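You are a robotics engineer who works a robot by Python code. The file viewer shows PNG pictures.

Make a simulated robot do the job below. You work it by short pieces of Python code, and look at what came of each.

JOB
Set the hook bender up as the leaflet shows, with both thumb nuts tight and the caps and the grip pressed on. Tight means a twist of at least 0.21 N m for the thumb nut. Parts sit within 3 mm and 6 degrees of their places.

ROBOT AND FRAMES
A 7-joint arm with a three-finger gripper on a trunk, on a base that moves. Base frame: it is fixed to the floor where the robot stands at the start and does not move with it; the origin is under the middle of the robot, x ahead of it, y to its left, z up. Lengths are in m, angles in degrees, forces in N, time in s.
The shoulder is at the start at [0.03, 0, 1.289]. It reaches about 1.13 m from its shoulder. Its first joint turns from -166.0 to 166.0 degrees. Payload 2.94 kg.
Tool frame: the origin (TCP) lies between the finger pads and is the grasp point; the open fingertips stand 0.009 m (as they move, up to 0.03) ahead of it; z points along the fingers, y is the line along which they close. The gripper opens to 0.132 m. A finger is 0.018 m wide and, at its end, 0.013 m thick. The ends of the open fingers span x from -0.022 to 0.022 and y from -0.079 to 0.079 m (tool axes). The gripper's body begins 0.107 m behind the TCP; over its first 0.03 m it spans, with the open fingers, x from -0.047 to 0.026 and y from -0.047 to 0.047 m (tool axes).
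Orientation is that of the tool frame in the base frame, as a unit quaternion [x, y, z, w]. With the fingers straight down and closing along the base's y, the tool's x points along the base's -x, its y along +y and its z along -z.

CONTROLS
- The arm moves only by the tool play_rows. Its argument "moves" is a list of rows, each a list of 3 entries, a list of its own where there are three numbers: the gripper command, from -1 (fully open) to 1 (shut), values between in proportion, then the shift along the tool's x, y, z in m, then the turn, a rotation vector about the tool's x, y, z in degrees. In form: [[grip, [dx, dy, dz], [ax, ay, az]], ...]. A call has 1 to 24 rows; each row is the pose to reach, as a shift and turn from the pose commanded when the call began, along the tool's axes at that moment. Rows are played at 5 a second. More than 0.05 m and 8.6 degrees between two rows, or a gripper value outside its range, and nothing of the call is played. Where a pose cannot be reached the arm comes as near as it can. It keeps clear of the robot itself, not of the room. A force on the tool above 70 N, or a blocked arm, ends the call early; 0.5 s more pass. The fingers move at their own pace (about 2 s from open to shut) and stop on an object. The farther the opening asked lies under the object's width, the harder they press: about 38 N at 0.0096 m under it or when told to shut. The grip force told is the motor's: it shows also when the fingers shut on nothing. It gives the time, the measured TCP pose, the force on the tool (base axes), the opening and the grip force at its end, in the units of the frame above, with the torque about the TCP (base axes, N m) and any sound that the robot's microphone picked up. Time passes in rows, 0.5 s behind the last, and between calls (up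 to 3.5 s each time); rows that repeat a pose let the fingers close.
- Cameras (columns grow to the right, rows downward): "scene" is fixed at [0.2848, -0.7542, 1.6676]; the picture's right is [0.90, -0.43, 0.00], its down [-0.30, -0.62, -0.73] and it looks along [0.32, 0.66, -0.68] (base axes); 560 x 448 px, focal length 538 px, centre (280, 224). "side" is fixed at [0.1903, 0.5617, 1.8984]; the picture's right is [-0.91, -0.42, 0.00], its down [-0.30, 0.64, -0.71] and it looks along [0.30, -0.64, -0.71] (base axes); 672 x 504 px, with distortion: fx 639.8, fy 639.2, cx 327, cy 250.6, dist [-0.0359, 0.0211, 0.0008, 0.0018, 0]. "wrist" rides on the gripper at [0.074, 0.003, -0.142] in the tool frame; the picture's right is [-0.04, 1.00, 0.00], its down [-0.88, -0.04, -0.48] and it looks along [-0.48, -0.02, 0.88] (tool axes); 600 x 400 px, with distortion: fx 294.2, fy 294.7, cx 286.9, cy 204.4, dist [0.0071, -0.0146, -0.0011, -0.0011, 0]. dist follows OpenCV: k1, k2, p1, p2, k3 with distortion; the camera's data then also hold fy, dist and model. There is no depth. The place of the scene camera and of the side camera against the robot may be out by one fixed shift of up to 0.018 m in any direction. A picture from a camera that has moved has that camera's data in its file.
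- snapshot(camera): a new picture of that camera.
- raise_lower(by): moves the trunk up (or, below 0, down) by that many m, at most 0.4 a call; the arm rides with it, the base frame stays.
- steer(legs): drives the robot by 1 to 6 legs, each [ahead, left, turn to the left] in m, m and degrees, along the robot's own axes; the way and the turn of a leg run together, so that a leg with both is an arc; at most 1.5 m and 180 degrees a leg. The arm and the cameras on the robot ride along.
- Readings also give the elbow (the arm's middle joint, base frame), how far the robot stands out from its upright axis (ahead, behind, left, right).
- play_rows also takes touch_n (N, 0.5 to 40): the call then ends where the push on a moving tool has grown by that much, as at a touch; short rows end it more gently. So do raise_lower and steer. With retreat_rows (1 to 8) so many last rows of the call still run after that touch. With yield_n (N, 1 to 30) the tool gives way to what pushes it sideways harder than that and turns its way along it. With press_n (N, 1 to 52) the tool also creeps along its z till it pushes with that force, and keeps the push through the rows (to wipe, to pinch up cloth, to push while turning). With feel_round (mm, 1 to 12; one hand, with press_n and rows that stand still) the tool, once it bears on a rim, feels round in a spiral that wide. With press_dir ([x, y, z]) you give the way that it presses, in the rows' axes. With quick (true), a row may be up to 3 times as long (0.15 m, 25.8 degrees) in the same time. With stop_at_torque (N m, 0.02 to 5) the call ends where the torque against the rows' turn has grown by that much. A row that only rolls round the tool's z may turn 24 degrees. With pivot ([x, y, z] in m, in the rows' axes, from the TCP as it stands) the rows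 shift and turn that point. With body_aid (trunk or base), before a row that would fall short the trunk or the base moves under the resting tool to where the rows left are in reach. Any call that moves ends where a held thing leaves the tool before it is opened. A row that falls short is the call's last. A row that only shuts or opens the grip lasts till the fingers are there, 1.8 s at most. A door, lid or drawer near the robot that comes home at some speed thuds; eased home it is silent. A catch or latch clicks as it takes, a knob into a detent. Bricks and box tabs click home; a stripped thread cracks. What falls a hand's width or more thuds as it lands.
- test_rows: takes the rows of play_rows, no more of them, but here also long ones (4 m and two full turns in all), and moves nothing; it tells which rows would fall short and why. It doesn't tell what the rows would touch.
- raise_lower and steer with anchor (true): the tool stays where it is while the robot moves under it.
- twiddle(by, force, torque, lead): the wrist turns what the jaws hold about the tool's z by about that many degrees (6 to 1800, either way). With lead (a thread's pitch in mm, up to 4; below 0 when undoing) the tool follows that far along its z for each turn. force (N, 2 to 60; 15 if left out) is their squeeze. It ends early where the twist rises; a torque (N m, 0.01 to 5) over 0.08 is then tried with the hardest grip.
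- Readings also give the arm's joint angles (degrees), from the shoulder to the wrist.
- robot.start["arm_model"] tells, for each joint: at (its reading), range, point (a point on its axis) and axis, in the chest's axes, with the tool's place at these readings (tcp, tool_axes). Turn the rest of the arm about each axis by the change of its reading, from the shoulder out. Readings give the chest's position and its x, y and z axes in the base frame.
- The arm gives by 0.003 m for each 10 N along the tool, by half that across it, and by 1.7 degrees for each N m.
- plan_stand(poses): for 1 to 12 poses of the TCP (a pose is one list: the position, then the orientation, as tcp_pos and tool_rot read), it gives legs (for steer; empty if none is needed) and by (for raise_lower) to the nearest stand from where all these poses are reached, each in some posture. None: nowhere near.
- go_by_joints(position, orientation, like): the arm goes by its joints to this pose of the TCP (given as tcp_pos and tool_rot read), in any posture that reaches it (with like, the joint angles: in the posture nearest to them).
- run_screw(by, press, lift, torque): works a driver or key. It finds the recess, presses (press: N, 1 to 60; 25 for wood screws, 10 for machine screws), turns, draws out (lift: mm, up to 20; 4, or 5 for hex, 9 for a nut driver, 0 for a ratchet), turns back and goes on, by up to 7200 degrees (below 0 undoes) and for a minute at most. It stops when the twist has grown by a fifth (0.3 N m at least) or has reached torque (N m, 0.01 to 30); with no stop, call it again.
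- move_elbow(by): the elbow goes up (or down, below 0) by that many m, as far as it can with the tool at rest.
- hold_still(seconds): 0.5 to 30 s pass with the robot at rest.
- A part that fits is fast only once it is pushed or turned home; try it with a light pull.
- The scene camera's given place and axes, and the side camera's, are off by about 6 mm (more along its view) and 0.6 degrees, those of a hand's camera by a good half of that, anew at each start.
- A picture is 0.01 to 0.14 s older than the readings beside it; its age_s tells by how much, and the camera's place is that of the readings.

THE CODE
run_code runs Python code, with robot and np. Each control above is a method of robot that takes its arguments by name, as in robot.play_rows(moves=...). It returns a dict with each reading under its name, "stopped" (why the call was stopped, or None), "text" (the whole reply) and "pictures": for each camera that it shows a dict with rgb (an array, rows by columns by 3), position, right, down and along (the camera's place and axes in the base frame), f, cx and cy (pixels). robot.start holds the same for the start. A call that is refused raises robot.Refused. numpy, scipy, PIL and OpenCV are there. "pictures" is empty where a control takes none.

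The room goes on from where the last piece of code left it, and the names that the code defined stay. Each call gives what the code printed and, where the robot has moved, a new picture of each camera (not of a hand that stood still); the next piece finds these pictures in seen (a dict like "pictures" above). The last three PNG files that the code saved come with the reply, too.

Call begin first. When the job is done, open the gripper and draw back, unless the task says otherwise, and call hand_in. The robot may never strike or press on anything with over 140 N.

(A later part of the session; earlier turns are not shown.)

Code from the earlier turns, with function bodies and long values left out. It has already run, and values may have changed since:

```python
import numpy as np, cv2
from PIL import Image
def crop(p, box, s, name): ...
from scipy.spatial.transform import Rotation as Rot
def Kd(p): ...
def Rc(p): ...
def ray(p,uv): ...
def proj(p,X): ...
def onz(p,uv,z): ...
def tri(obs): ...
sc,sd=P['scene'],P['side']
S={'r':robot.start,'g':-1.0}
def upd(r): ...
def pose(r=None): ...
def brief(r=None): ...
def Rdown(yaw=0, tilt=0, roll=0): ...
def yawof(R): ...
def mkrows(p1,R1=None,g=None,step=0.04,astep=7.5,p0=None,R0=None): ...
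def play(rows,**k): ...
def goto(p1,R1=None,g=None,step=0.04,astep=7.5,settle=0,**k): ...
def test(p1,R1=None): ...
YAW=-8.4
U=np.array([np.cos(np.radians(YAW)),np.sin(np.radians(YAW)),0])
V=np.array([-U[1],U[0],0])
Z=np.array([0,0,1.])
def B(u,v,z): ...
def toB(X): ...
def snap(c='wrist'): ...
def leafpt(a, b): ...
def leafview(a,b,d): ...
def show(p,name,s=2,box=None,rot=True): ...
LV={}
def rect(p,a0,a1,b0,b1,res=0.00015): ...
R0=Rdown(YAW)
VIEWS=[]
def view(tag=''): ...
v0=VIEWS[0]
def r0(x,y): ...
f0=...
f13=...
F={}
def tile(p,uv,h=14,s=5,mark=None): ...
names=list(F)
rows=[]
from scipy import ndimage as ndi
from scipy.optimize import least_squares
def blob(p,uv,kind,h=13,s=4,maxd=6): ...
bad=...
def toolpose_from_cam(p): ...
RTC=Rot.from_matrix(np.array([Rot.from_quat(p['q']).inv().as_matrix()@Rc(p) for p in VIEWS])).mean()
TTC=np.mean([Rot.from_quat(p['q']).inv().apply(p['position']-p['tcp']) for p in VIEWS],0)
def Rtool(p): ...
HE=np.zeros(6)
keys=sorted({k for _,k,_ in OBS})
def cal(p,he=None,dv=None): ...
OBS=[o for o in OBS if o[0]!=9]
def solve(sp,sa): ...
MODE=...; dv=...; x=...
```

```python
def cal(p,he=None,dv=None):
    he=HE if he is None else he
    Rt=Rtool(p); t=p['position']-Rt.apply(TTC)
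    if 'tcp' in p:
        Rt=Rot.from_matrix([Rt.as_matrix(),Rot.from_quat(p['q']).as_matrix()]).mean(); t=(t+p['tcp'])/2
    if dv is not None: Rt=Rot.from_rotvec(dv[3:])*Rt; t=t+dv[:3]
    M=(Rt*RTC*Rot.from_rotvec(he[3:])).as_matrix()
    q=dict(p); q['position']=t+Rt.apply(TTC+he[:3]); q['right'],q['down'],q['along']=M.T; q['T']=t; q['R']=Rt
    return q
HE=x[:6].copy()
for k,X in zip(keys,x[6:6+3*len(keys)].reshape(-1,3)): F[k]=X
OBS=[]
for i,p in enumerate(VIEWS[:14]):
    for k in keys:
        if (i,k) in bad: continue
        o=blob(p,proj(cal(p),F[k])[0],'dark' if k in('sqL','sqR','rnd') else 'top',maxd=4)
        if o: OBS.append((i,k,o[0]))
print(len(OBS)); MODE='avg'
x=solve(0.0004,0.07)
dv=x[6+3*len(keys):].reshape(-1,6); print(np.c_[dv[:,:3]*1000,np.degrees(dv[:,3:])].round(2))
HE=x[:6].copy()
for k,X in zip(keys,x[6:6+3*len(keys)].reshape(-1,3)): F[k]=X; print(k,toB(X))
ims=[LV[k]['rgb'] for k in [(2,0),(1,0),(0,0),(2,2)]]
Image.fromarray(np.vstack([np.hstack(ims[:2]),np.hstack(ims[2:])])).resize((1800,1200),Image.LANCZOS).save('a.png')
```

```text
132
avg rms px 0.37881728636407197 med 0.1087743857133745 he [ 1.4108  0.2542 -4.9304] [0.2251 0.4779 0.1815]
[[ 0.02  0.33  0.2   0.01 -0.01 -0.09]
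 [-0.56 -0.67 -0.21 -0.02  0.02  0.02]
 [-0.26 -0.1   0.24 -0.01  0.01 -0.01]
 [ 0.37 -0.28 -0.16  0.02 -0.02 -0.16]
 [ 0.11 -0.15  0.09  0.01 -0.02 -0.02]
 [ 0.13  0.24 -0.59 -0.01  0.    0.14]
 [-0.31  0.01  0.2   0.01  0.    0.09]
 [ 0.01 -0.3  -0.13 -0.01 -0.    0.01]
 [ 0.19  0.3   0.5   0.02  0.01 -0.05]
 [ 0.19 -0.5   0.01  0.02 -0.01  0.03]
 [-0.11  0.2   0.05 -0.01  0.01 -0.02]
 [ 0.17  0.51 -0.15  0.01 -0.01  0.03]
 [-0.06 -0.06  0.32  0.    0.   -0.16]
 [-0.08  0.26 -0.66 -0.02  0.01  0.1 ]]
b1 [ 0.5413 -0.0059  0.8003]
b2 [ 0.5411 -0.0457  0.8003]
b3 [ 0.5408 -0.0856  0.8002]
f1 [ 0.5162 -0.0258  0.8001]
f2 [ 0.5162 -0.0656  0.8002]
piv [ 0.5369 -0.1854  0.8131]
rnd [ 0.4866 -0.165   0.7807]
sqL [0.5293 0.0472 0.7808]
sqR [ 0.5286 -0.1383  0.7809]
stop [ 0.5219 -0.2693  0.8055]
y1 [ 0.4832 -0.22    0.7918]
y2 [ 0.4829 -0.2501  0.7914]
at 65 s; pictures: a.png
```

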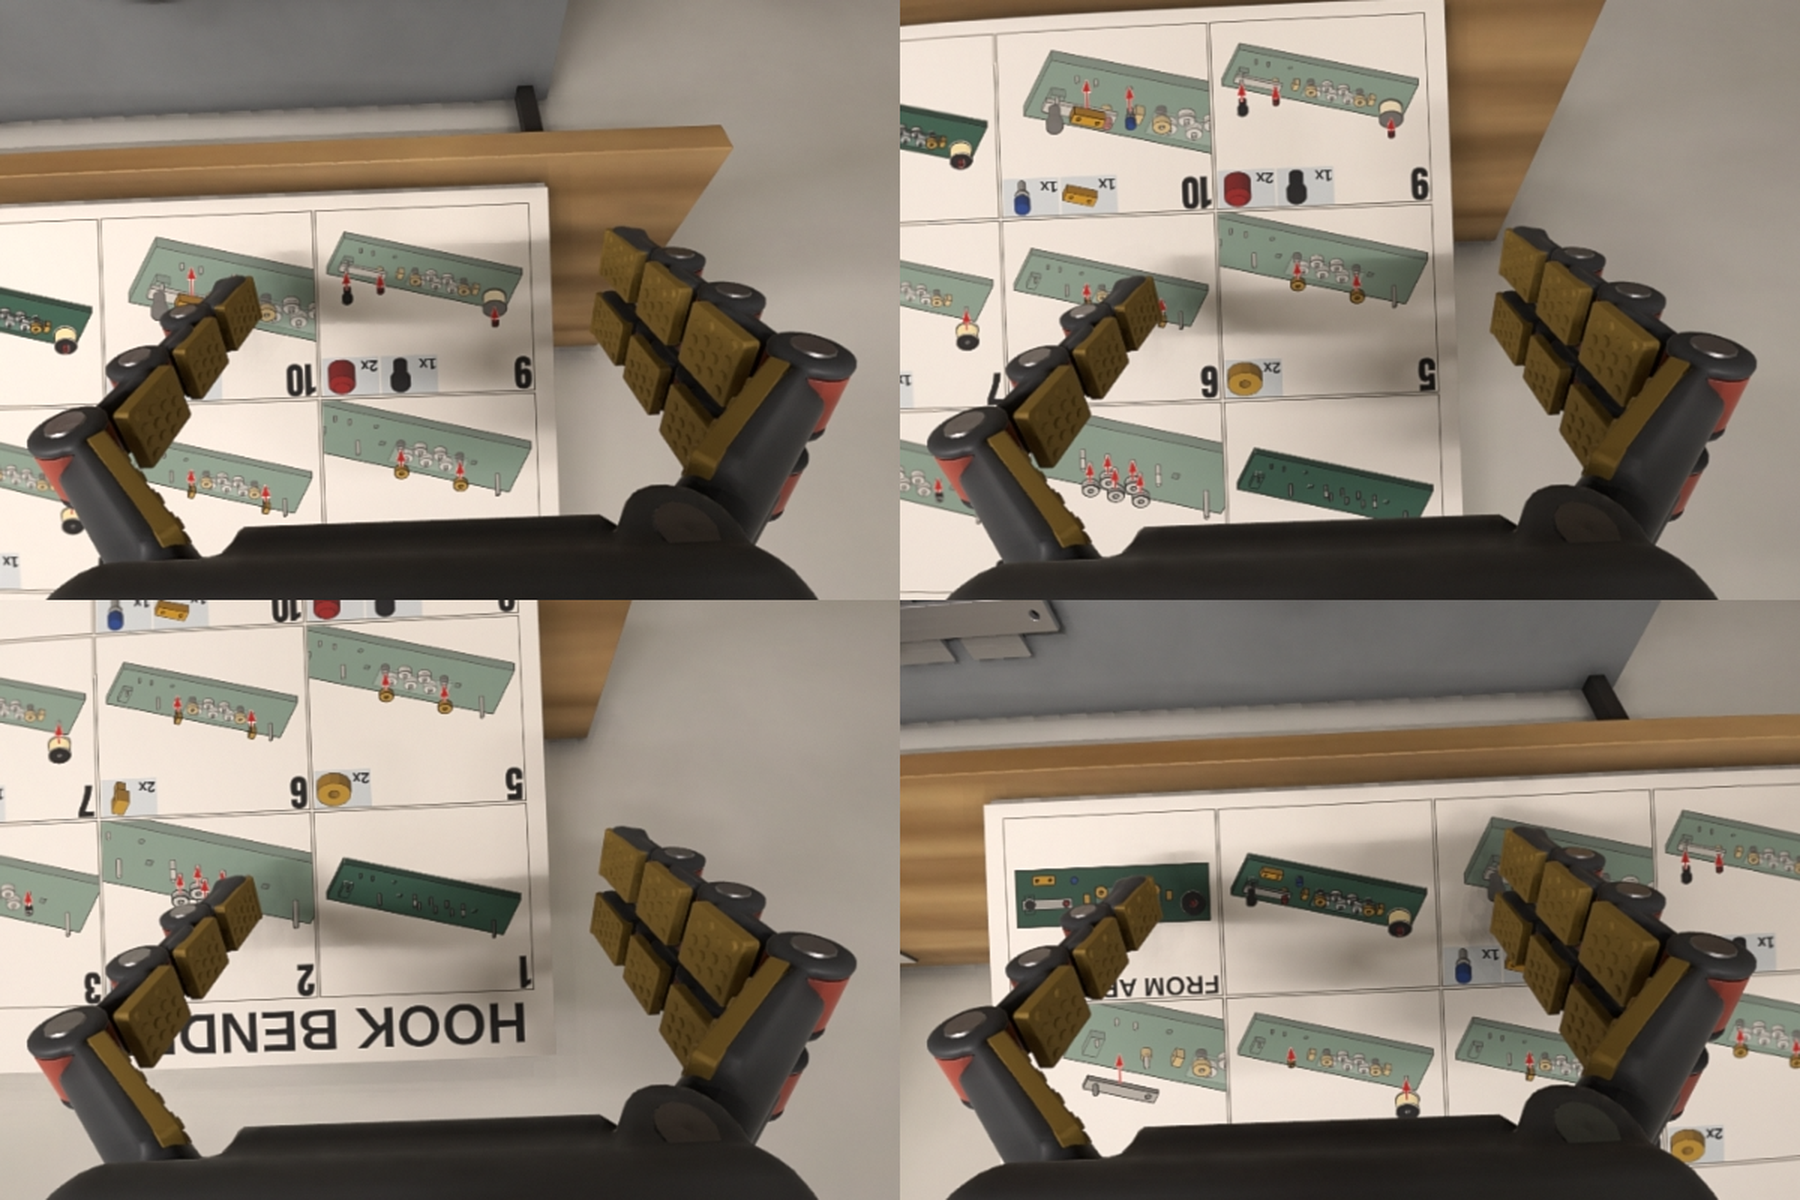

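```python
for it in range(2):
    dv=x[6+3*len(keys):].reshape(-1,6); XX=dict(zip(keys,x[6:6+3*len(keys)].reshape(-1,3)))
    e=[np.linalg.norm(proj(cal(VIEWS[i],x[:6],dv[i]),XX[k])[0]-uv) for i,k,uv in OBS]
    print([(o[0],o[1],round(a,2)) for o,a in zip(OBS,e) if a>0.5])
    OBS=[o for o,a in zip(OBS,e) if a<=0.5]
    x=solve(0.0004,0.07)
HE=x[:6].copy()
for k,X in zip(keys,x[6:6+3*len(keys)].reshape(-1,3)): F[k]=X; print(k,toB(X))
a,b,c=cal(LV[2,0]),cal(LV[1,0]),cal(LV[0,0])
X,e=tri([(a,(547/1.5,184/1.5)),(cal(LV[2,2]),(0,0))]) 
X,e=tri([(b,((1497-900)/1.5,240/1.5)),(c,(588/1.5,(738-600)/1.5))]); print('back corner',toB(X),e)
X,e=tri([(a,(732/1.5,147/1.5)),(sd,(163,280)),(sc,(328,117))]); print('front top',toB(X),e)
for z in (1.09,1.095,1.10):
    T=onz(a,(732/1.5,147/1.5),z); o,v=ray(a,(722/1.5,125/1.5)); Bt=o+v*((T-o)@U)/(v@U); print(toB(T),toB(Bt))
# leaflet bottom from two views: corner of the panel frame
X,e=tri([(a,(528/1.5,203/1.5)),(b,((1425-900)/1.5,13/1.5))]); print('frame corner',toB(X),e)
```

```text
[(0, 'stop', np.float64(0.52)), (1, 'f1', np.float64(2.01)), (1, 'piv', np.float64(1.01)), (1, 'y2', np.float64(0.64)), (2, 'f1', np.float64(2.11)), (3, 'f1', np.float64(0.96)), (3, 'piv', np.float64(0.68)), (4, 'f2', np.float64(0.54)), (4, 'piv', np.float64(1.0)), (5, 'b1', np.float64(0.58)), (5, 'b3', np.float64(0.51)), (5, 'f1', np.float64(0.83)), (5, 'f2', np.float64(1.91)), (6, 'piv', np.float64(1.59)), (7, 'f1', np.float64(2.13)), (7, 'f2', np.float64(1.8)), (8, 'piv', np.float64(0.96)), (12, 'b1', np.float64(1.67)), (13, 'f1', np.float64(0.65)), (13, 'piv', np.float64(0.57))]
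avg rms px 0.13811092690189164 med 0.08037340631877044 he [ 1.5794  0.5157 -5.0424] [0.1929 0.4189 0.2193]
[(8, 'b3', np.float64(0.58)), (11, 'y2', np.float64(0.52)), (12, 'stop', np.float64(0.5)), (13, 'y1', np.float64(0.5))]
avg rms px 0.11672914049289823 med 0.06854771625305034 he [ 1.6795  0.5343 -5.1384] [0.1674 0.4132 0.2182]
b1 [ 0.5414 -0.0058  0.8005]
b2 [ 0.5412 -0.0457  0.8004]
b3 [ 0.5409 -0.0855  0.8004]
f1 [ 0.5163 -0.0257  0.8005]
f2 [ 0.5162 -0.0655  0.8003]
piv [ 0.537  -0.1853  0.814 ]
rnd [ 0.4865 -0.165   0.7808]
sqL [0.5295 0.0473 0.7811]
sqR [ 0.5286 -0.1383  0.781 ]
stop [ 0.5217 -0.2693  0.806 ]
y1 [ 0.4831 -0.22    0.7921]
y2 [ 0.483  -0.2501  0.792 ]
back corner [0.9556 0.1448 1.0908] [0.0006245196923331419, 0.000624519692333171]
front top [0.743  0.1317 1.1017] [0.0033312526648197525, 0.0053273273336210975, 0.007384145860372715]
[0.7509 0.144  1.09  ] [0.7509 0.1448 1.0754]
[0.7464 0.1397 1.095 ] [0.7464 0.1405 1.0808]
[0.742  0.1354 1.1   ] [0.742  0.1362 1.0863]
frame corner [0.7678 0.0549 1.1021] [0.00012698349705490765, 0.00012698349705489865]
at 65 s; pictures: none, as the robot has not moved
```

```python
goto(B(0.53,-0.08,0.95),R0,settle=2); print(S['r']['joint angles'])
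upd(robot.raise_lower(by=-0.22,anchor=True)); print(S['r']['text'])
```

```text
[18.2, 22.3, 39.6, 95.4, 0.4, 22.3, -10.0]
clock: 76.5
tcp_pos: [0.5122, -0.1568, 0.9501]
tool_rot: [0.075, 0.997, 0.0, 0.002]
wrist_force: [-0.5, -0.4, -0.1]
wrist_torque: [0.02, -0.06, 0.03]
gripper_width: 0.1321
grasp_force: 0.0
joint angles: [18.1, 2.8, 35.9, 97.1, 0.2, 43.8, -9.7]
elbow: [0.206, -0.0572, 1.4858]
out of reach, approached as far as the arm can: row 1
trunk travel left (down, up): [-0.179, 0.361]
robot x, y, heading: [0.003, 0.003, 0.1]
stands out: [0.573, 0.27, 0.272, 0.27]
chest position: [0.004, 0.0011, 1.1143]
chest axes: [[1.0, 0.0, -0.0038], [0.0, 1.0, 0.0002], [0.0038, -0.0002, 1.0]]
at 77 s; pictures: scene, wrist, side
```

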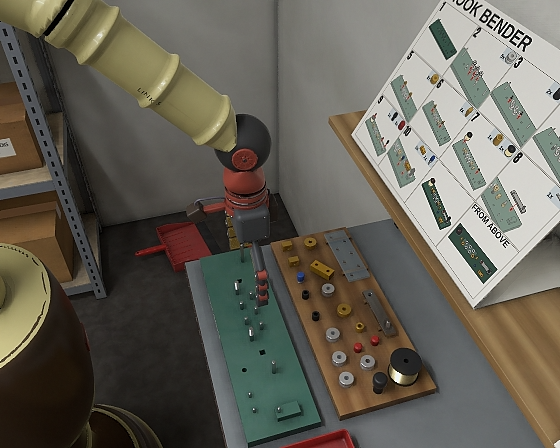

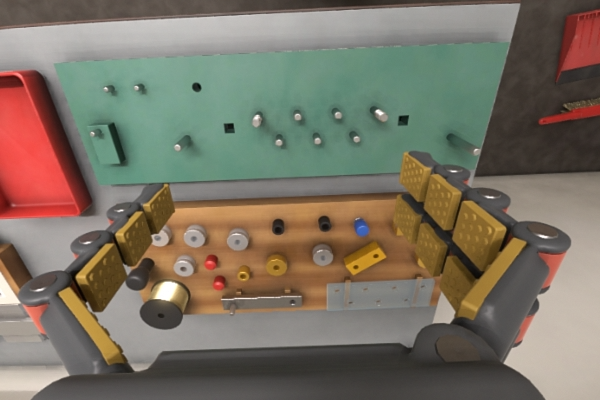

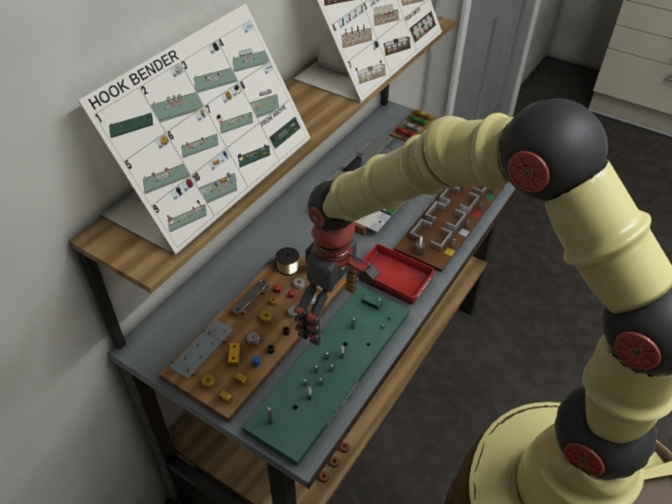

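```python
i0=len(VIEWS)
for (u,v,z,yw,tl) in [(0.66,0.06,0.875,0,0),(0.66,-0.08,0.875,0,0),(0.66,-0.22,0.875,0,0),(0.66,-0.24,0.875,90,0),(0.66,-0.08,0.875,90,0),(0.66,0.06,0.875,90,0),(0.66,0.06,0.875,0,0),(0.66,0.08,0.875,-90,0),(0.66,-0.06,0.875,-90,0),(0.66,-0.2,0.875,-90,0)]:
    t=B(u,v,z);R=Rdown(YAW+yw,tl)
    goto(t,R,settle=3); p=view('parts'); print(len(VIEWS)-1,((p['tcp']-t)*1000).round(1),p['j'],S['r']['wrist_force'])
def ortho(p,u0,u1,v0,v1,z,res=0.0003):
    vv,uu=np.meshgrid(np.arange(v1,v0,-res),np.arange(u1,u0,-res))
    X=uu.reshape(-1,1)*U+vv.reshape(-1,1)*V+z*Z
    uv=proj(p,X).astype(np.float32).reshape(uu.shape+(2,))
    return cv2.remap(p['rgb'],uv[...,0],uv[...,1],cv2.INTER_CUBIC)
for n,i in zip('abc',[i0,i0+1,i0+2]): show(VIEWS[i],n+'.png',2.5)
```

```text
14 [-0.7  0.5  1.5] [3.3, 23.9, 32.9, 77.6, 0.0, 45.0, 5.2] [-0.7, 0.2, -1.5]
15 [-1.8  1.  -3.3] [16.1, 24.9, 32.6, 76.8, 0.1, 45.6, -7.6] [0.1, 0.2, 0.7]
16 [ 1.6 -2.6  1.6] [28.1, 29.7, 29.9, 71.2, 0.0, 48.7, -20.2] [-1.0, 0.5, 0.4]
17 [ 2.3  1.2 -0.5] [29.6, 30.8, 29.3, 70.2, 0.2, 49.5, -110.9] [-1.1, -0.2, 0.4]
18 [-1.9 -0.5 -1.4] [16.3, 24.9, 32.2, 77.1, 0.3, 45.6, -98.1] [-0.1, 0.2, 0.3]
19 [-0.1  1.2  0.7] [3.2, 24.2, 32.4, 77.8, -0.3, 45.0, -84.6] [0.0, 0.3, 0.3]
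20 [ 0.  -0.9  2.1] [3.4, 24.6, 32.1, 77.5, -0.2, 45.7, 4.9] [0.1, 0.2, -0.2]
21 [ 0.4  0.9 -2.4] [1.6, 24.8, 32.1, 77.6, 0.2, 44.8, 96.5] [-0.3, 0.8, 0.8]
22 [0.9 1.8 2.4] [14.3, 24.9, 31.8, 77.4, 0.3, 45.9, 83.8] [-0.9, -0.4, -0.1]
23 [-3.8 -1.2  1.7] [26.7, 28.5, 30.1, 73.4, 0.0, 47.7, 72.0] [-0.3, 0.0, 0.7]
at 100 s; pictures: scene, wrist, side, a.png, b.png, c.png
```

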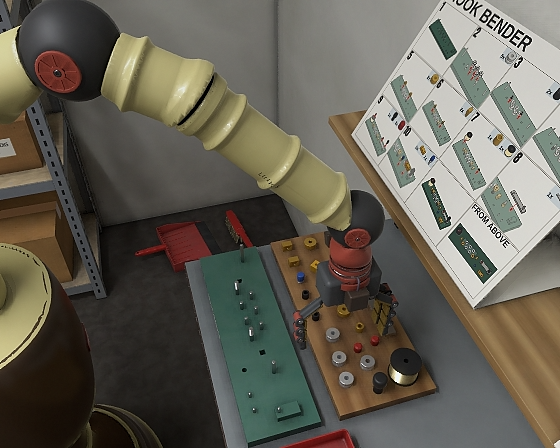

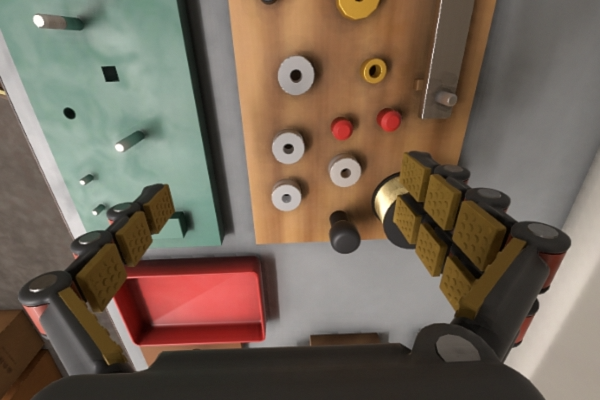

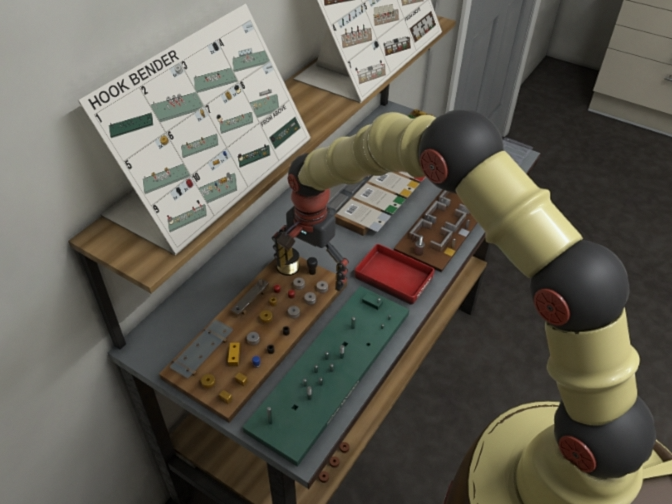

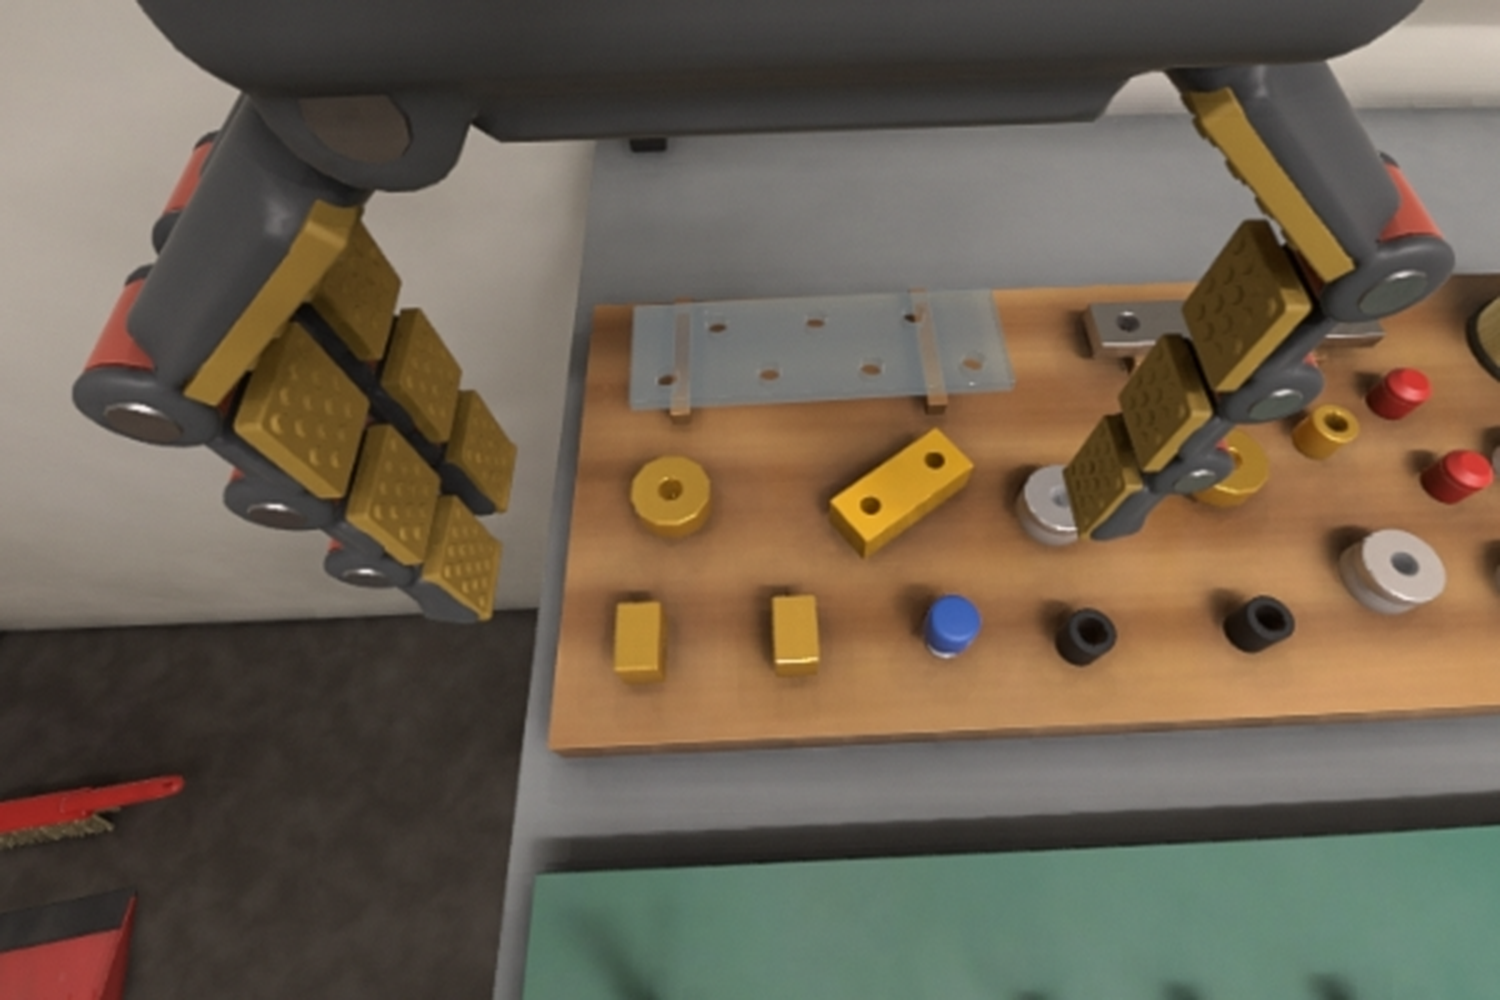

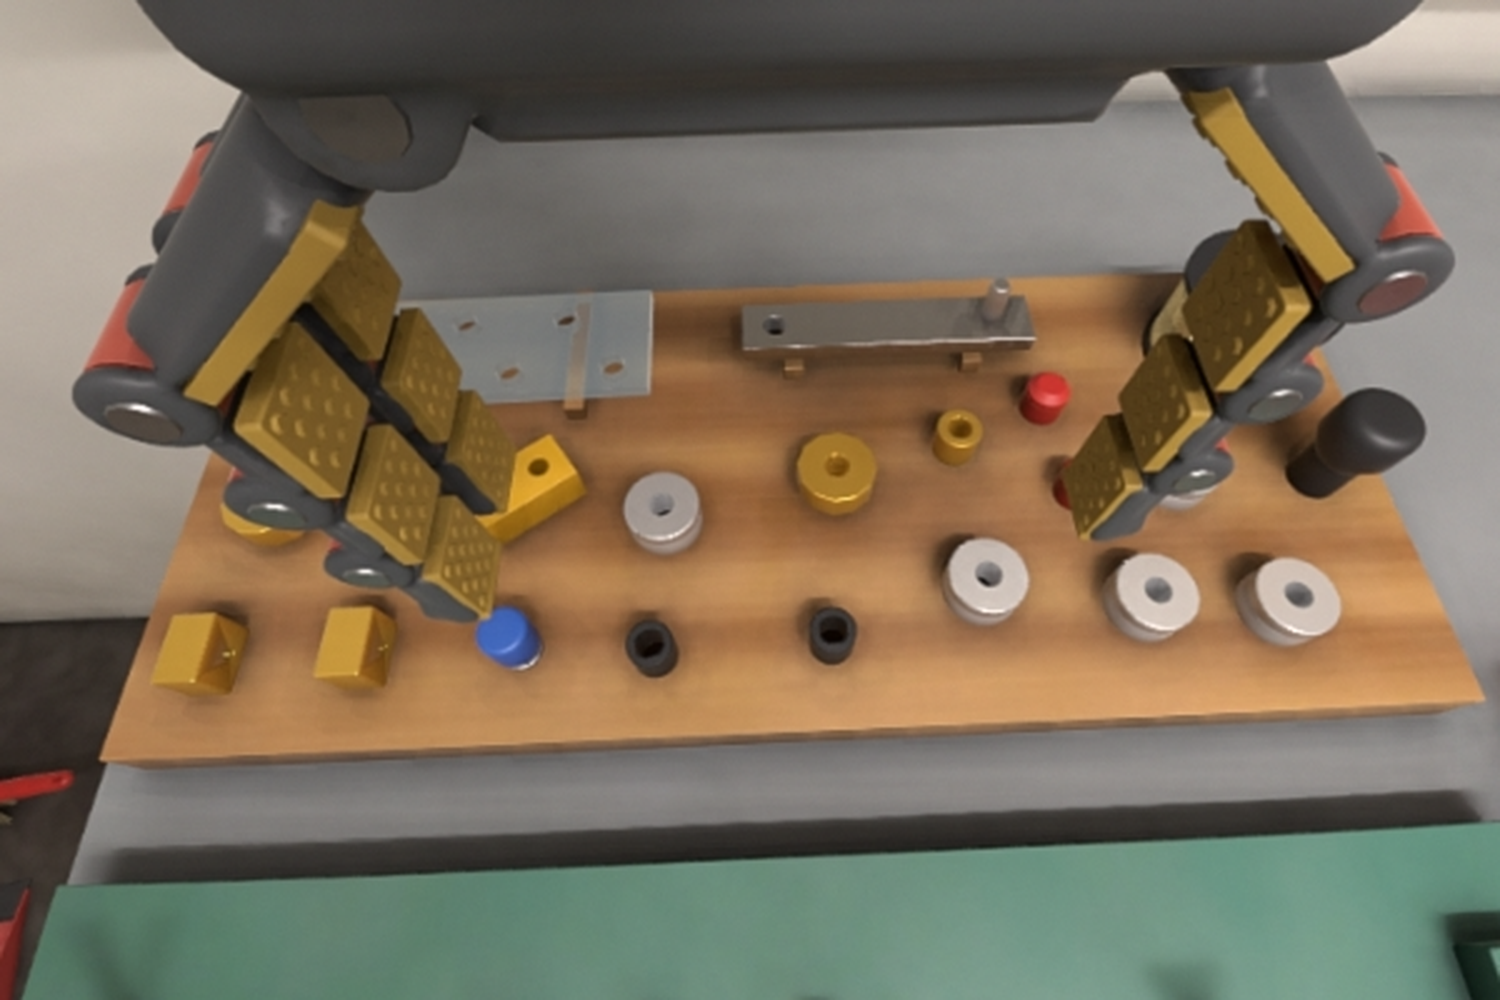

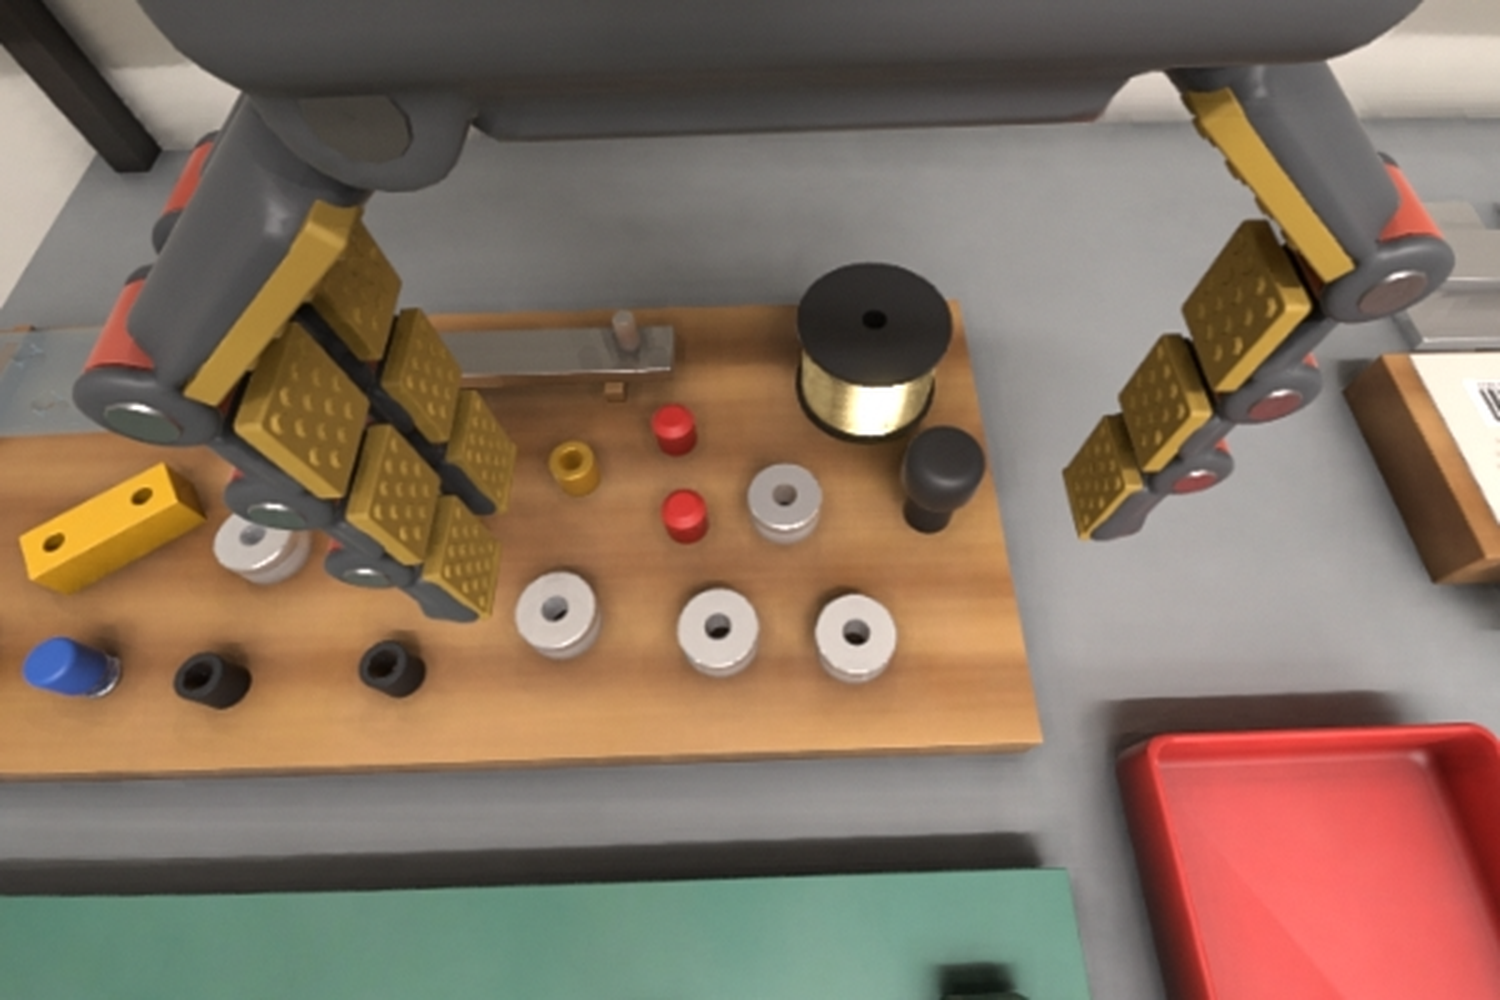

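```python
for n,i in zip('abc',[17,19,21]): show(VIEWS[i],n+'.png',2.5)
```

```text
at 100 s; pictures: a.png, b.png, c.png
```

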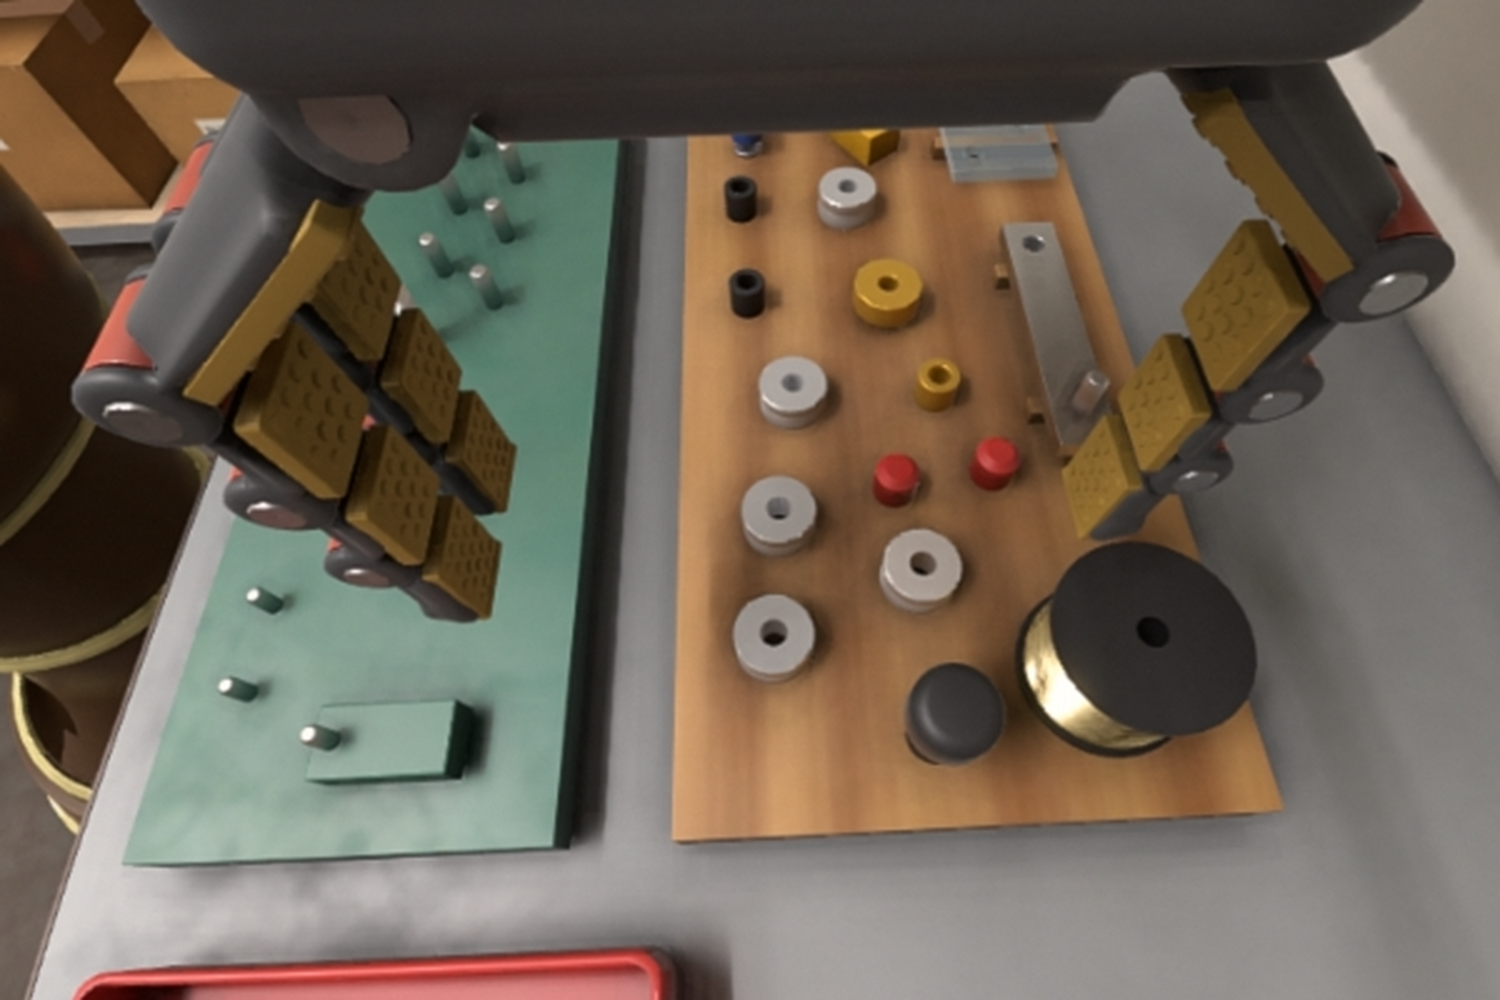

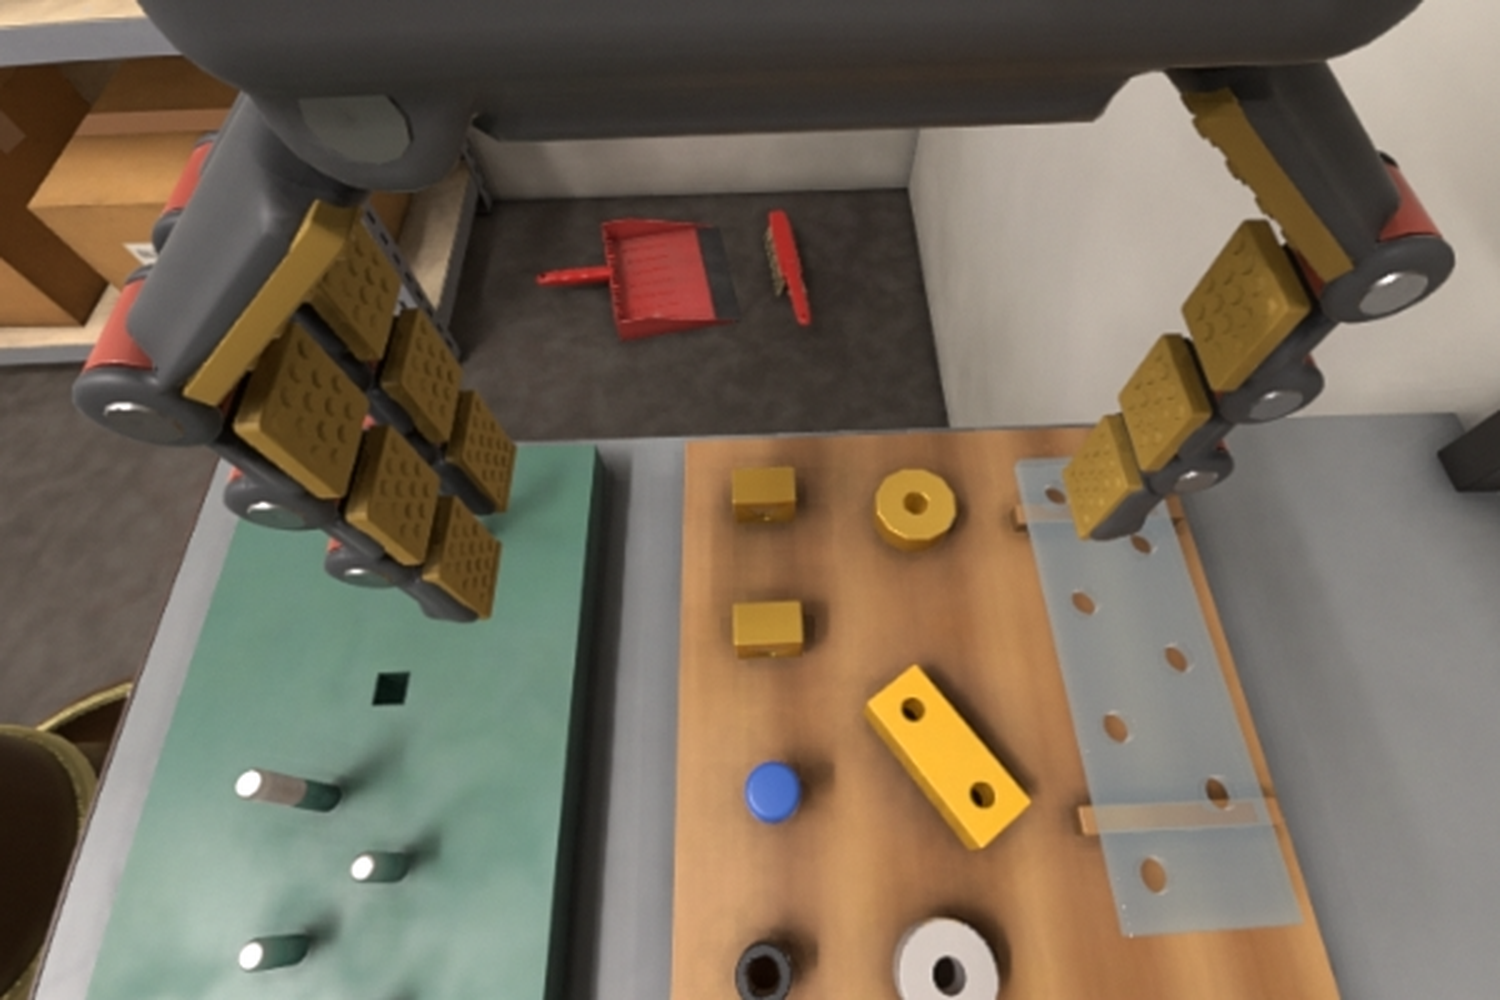

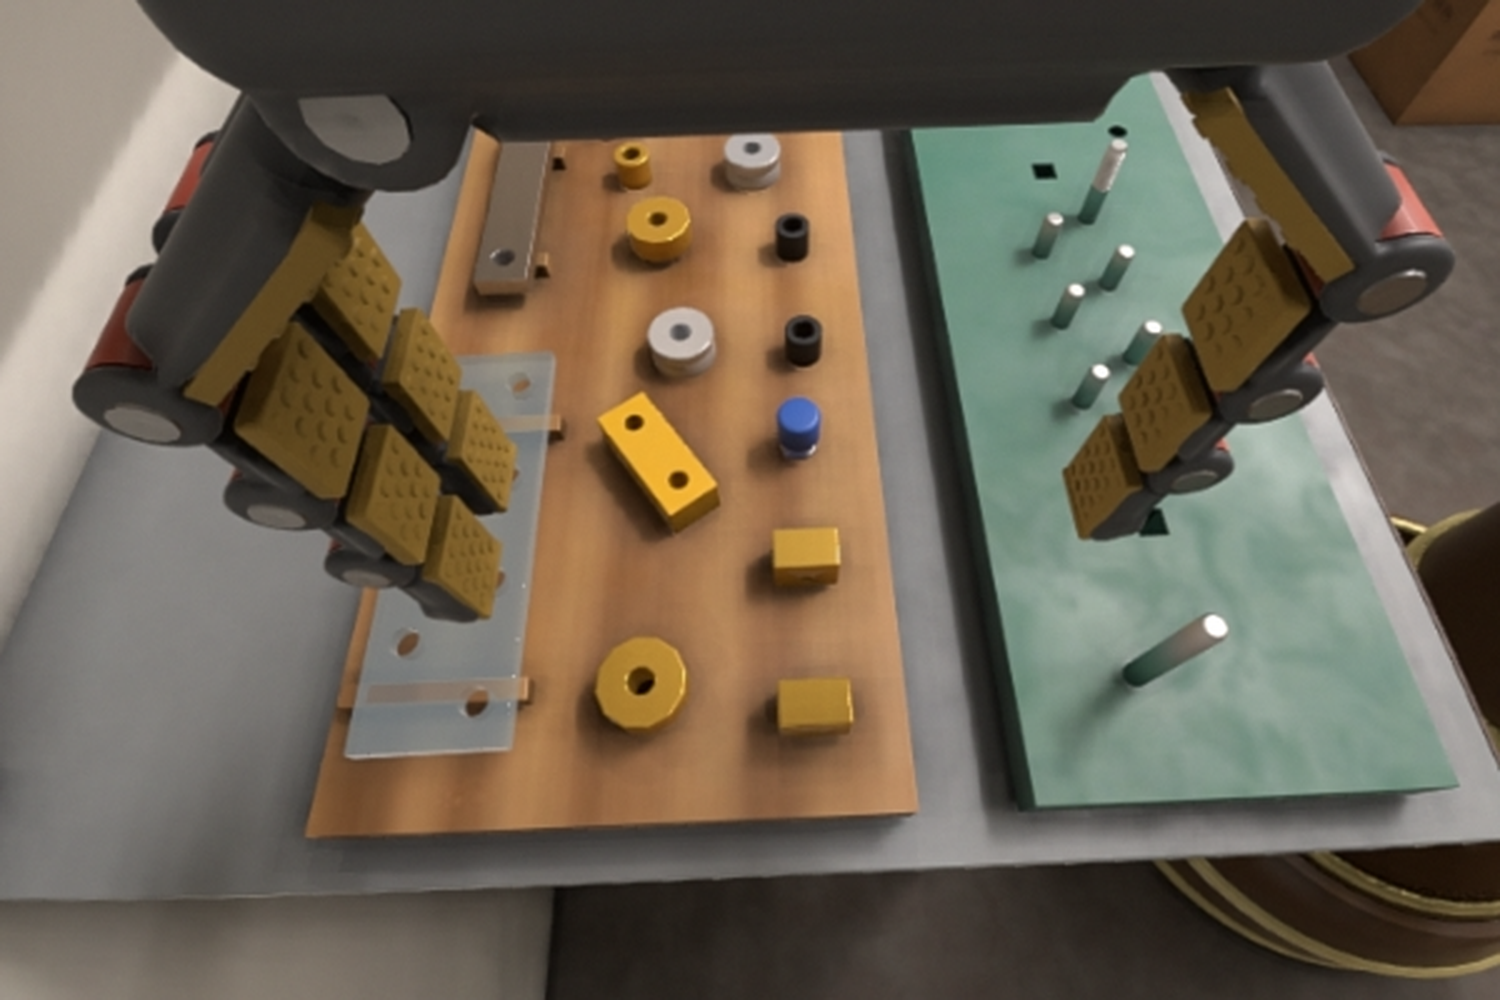

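```python
picks={
'r1':{15:(1298,594),16:(856,632),17:(773,634)},
'r2':{15:(1158,589),16:(718,625),17:(779,508)},
'r3':{14:(1404,564),15:(988,573),16:(554,608),17:(792,382),21:(752,148)},
'r4':{16:(785,494),17:(922,563)},
'r5':{15:(661,504),17:(847,187),19:(946,973),21:(681,332)},
'sp1':{14:(1269,618),15:(833,627),16:(385,662),17:(746,281),21:(792,223)},
'sp2':{14:(1091,631),15:(649,640),16:(200,674),17:(740,186),19:(764,970),21:(804,328)},
'n1':{15:(837,466),17:(888,284),21:(658,218)},
'n2':{14:(670,488),19:(917,502),21:(640,681)},
'bush':{14:(1336,422),15:(960,428),16:(571,459),17:(940,374),21:(631,153)},
'c1':{14:(1470,467),16:(685,508),17:(897,470)},
'c2':{14:(1411,382),15:(1049,386),16:(672,419),17:(1000,453)},
'grip':{15:(1381,420),16:(944,455),17:(956,708)},
'spl':{16:(874,319),17:(1153,632)},
'blue':{14:(955,617),15:(502,629),16:(48,660),19:(773,790),21:(799,413)},
'g1':{14:(639,635),15:(185,648),19:(764,486),21:(817,700)},
'g2':{14:(796,629),15:(346,642),19:(768,622),21:(806,547)},
'yb1':{14:(871,505),16:(54,542),19:(913,709),21:(679,480)},
'yb2':{14:(934,460),15:(539,467),16:(142,496),19:(983,794),21:(634,422)},
'lvh':{14:(1128,321),15:(773,324),17:(1034,243),21:(502,257)},
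'lvp':{15:(1001,285),16:(623,317),17:(1100,377)},
'cvFL':{14:(632,400),19:(1015,463),21:(512,745)},
'cvFR':{14:(1014,381),15:(651,389),19:(1123,935),21:(554,352)},
'cvBL':{14:(633,307),21:(345,753)},
'cvBR':{14:(993,289),15:(652,291),19:(1305,921)},
'bdFL':{14:(550,750),15:(103,761),21:(917,812)},
'bdFR':{15:(1485,701),16:(1043,743),17:(673,840)},
'bdBL':{14:(595,306),21:(306,835)},
}
G={}
for k,d in picks.items():
    X,e=tri([(cal(VIEWS[i]),r0(*uv)) for i,uv in d.items()]); G[k]=X; print(k,toB(X),(np.array(e)*1000).round(1))
show(VIEWS[23],'a.png',2.5)
show({'rgb':seen['scene']['rgb']},'b.png',4,box=(280,150,480,380),rot=False)
```

```text
r1 [ 0.6574 -0.2431  0.7935] [0.3 0.5 0.2]
r2 [ 0.6613 -0.1985  0.7938] [0.5 0.5 0.3]
r3 [ 0.6686 -0.145   0.7949] [0.7 0.8 0.4 0.3 0.7]
r4 [ 0.7075 -0.2223  0.7963] [0.1 0.1]
r5 [ 0.6987 -0.0368  0.7941] [0.5 1.3 1.6 0.6]
sp1 [ 0.6525 -0.0933  0.7957] [0.1 1.  0.8 0.2 0.8]
sp2 [ 0.6507 -0.035   0.7955] [0.8 0.5 1.  0.9 2.1 1.1]
n1 [ 0.7102 -0.0988  0.7964] [0.6 0.8 0.7]
n2 [0.7073 0.1    0.7986] [1.  0.4 0.7]
bush [ 0.725  -0.1449  0.7951] [0.8 1.  0.5 0.7 0.8]
c1 [ 0.704  -0.1866  0.7953] [0.3 0.6 0.5]
c2 [ 0.7415 -0.181   0.7952] [0.8 1.1 0.3 0.3]
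grip [ 0.7065 -0.2738  0.8189] [0.7 1.2 0.6]
spl [ 0.7635 -0.2564  0.8218] [0. 0.]
blue [0.6545 0.009  0.803 ] [0.9 0.1 0.8 1.1 0.4]
g1 [0.6545 0.1082 0.7994] [1.2 0.3 0.2 0.8]
g2 [0.6544 0.0589 0.7989] [1.1 0.6 0.8 0.4]
yb1 [0.6977 0.0305 0.7972] [1.1 0.7 1.1 0.7]
yb2 [0.7146 0.0059 0.7972] [0.9 0.3 0.8 1.  0.4]
lvh [ 0.7746 -0.0796  0.7972] [1.2 1.4 0.7 0.4]
lvp [ 0.7751 -0.1637  0.8137] [0.7 0.6 0.7]
cvFL [0.7455 0.1158 0.7964] [2.2 0.9 1.7]
cvFR [ 0.7478 -0.0304  0.7946] [2.1 1.  1.9 0.5]
cvBL [0.7939 0.1171 0.7962] [0.4 0.4]
cvBR [ 0.7943 -0.0298  0.7974] [0.8 0.8 1.1]
bdFL [0.6253 0.1385 0.7799] [0.8 0.6 0.4]
bdFR [ 0.6239 -0.3006  0.7794] [0.6 0.7 0.9]
bdBL [0.8095 0.1374 0.7805] [0.6 0.6]
at 100 s; pictures: a.png, b.png
```

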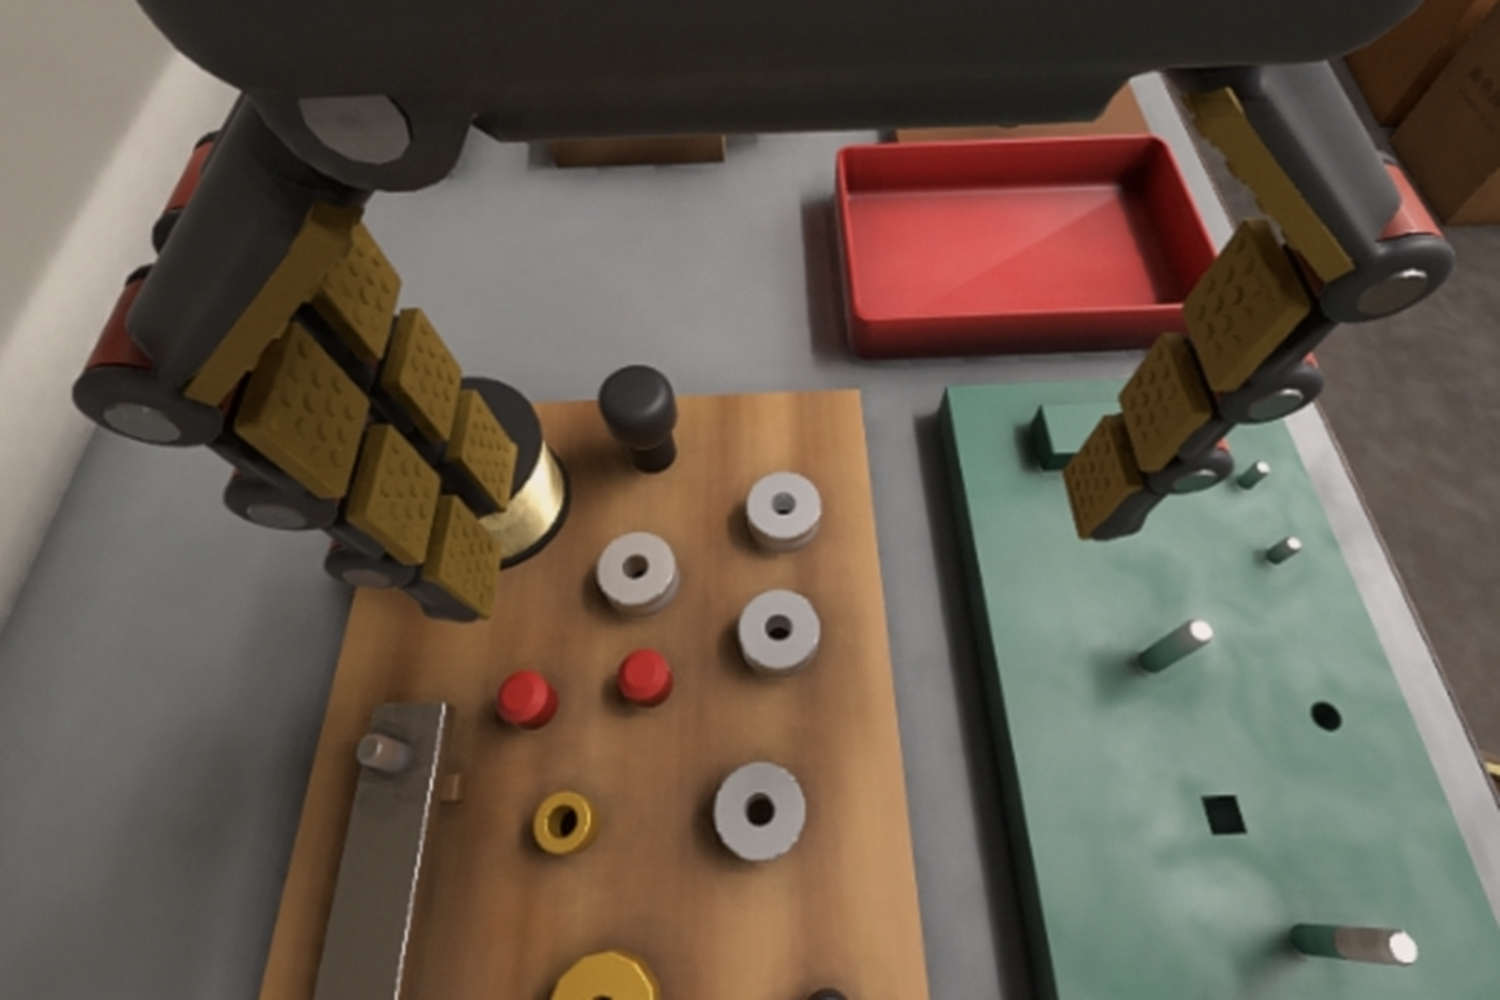

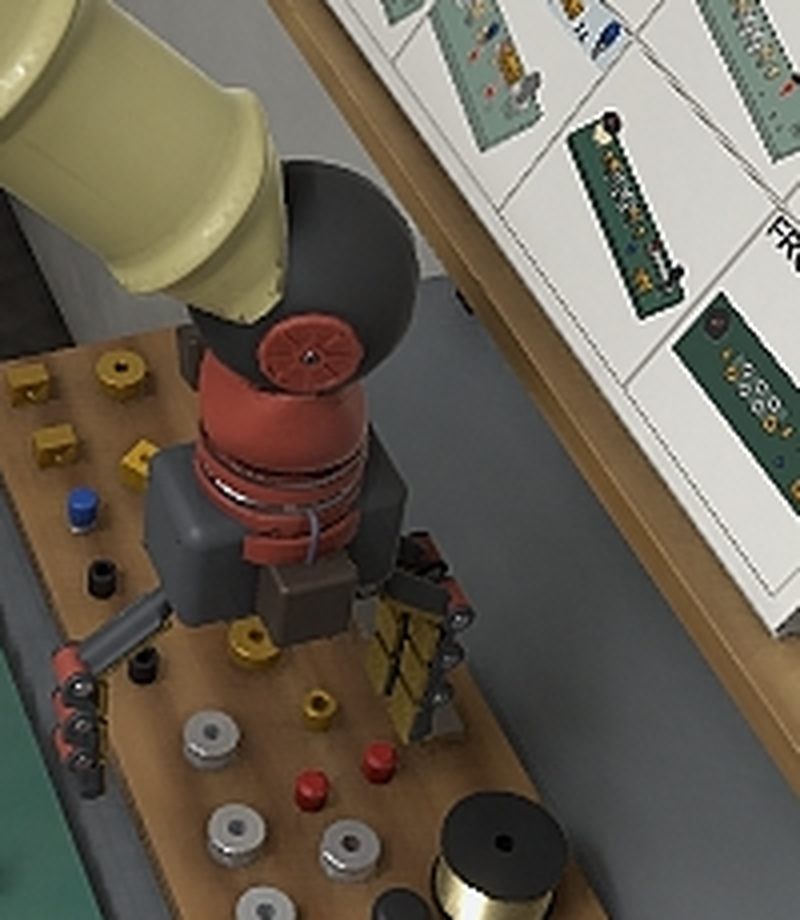

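```python
def gw(w): return float(np.clip(1-2*w/0.1321,-1,1))
def grip(w,n=2):
    g=gw(w); return play([[g,[0,0,0],[0,0,0]]]*n)
goto(B(0.56,-0.05,0.90),R0); goto(B(0.49,0.085,0.87),R0,settle=2)
ims=[];FV={}
for wd in (0.06,0.04,0.024,0.012):
    grip(wd,3); p=view('fing'); FV[wd]=p; print(wd,S['r']['gripper_width'],S['r']['grasp_force'],p['tcp'])
    ims.append(p['rgb'][80:380,150:450][::-1,::-1])
Image.fromarray(np.vstack([np.hstack(ims[:2]),np.hstack(ims[2:])])).resize((1500,1500),Image.LANCZOS).save('a.png')
```

```text
0.06 0.0595 0.0 [0.4977 0.015  0.8703]
0.04 0.0393 0.0 [0.4982 0.015  0.8708]
0.024 0.0238 0.1 [0.4978 0.0154 0.8702]
0.012 0.0115 0.1 [0.4994 0.0142 0.8709]
at 112 s; pictures: scene, wrist, side, a.png
```

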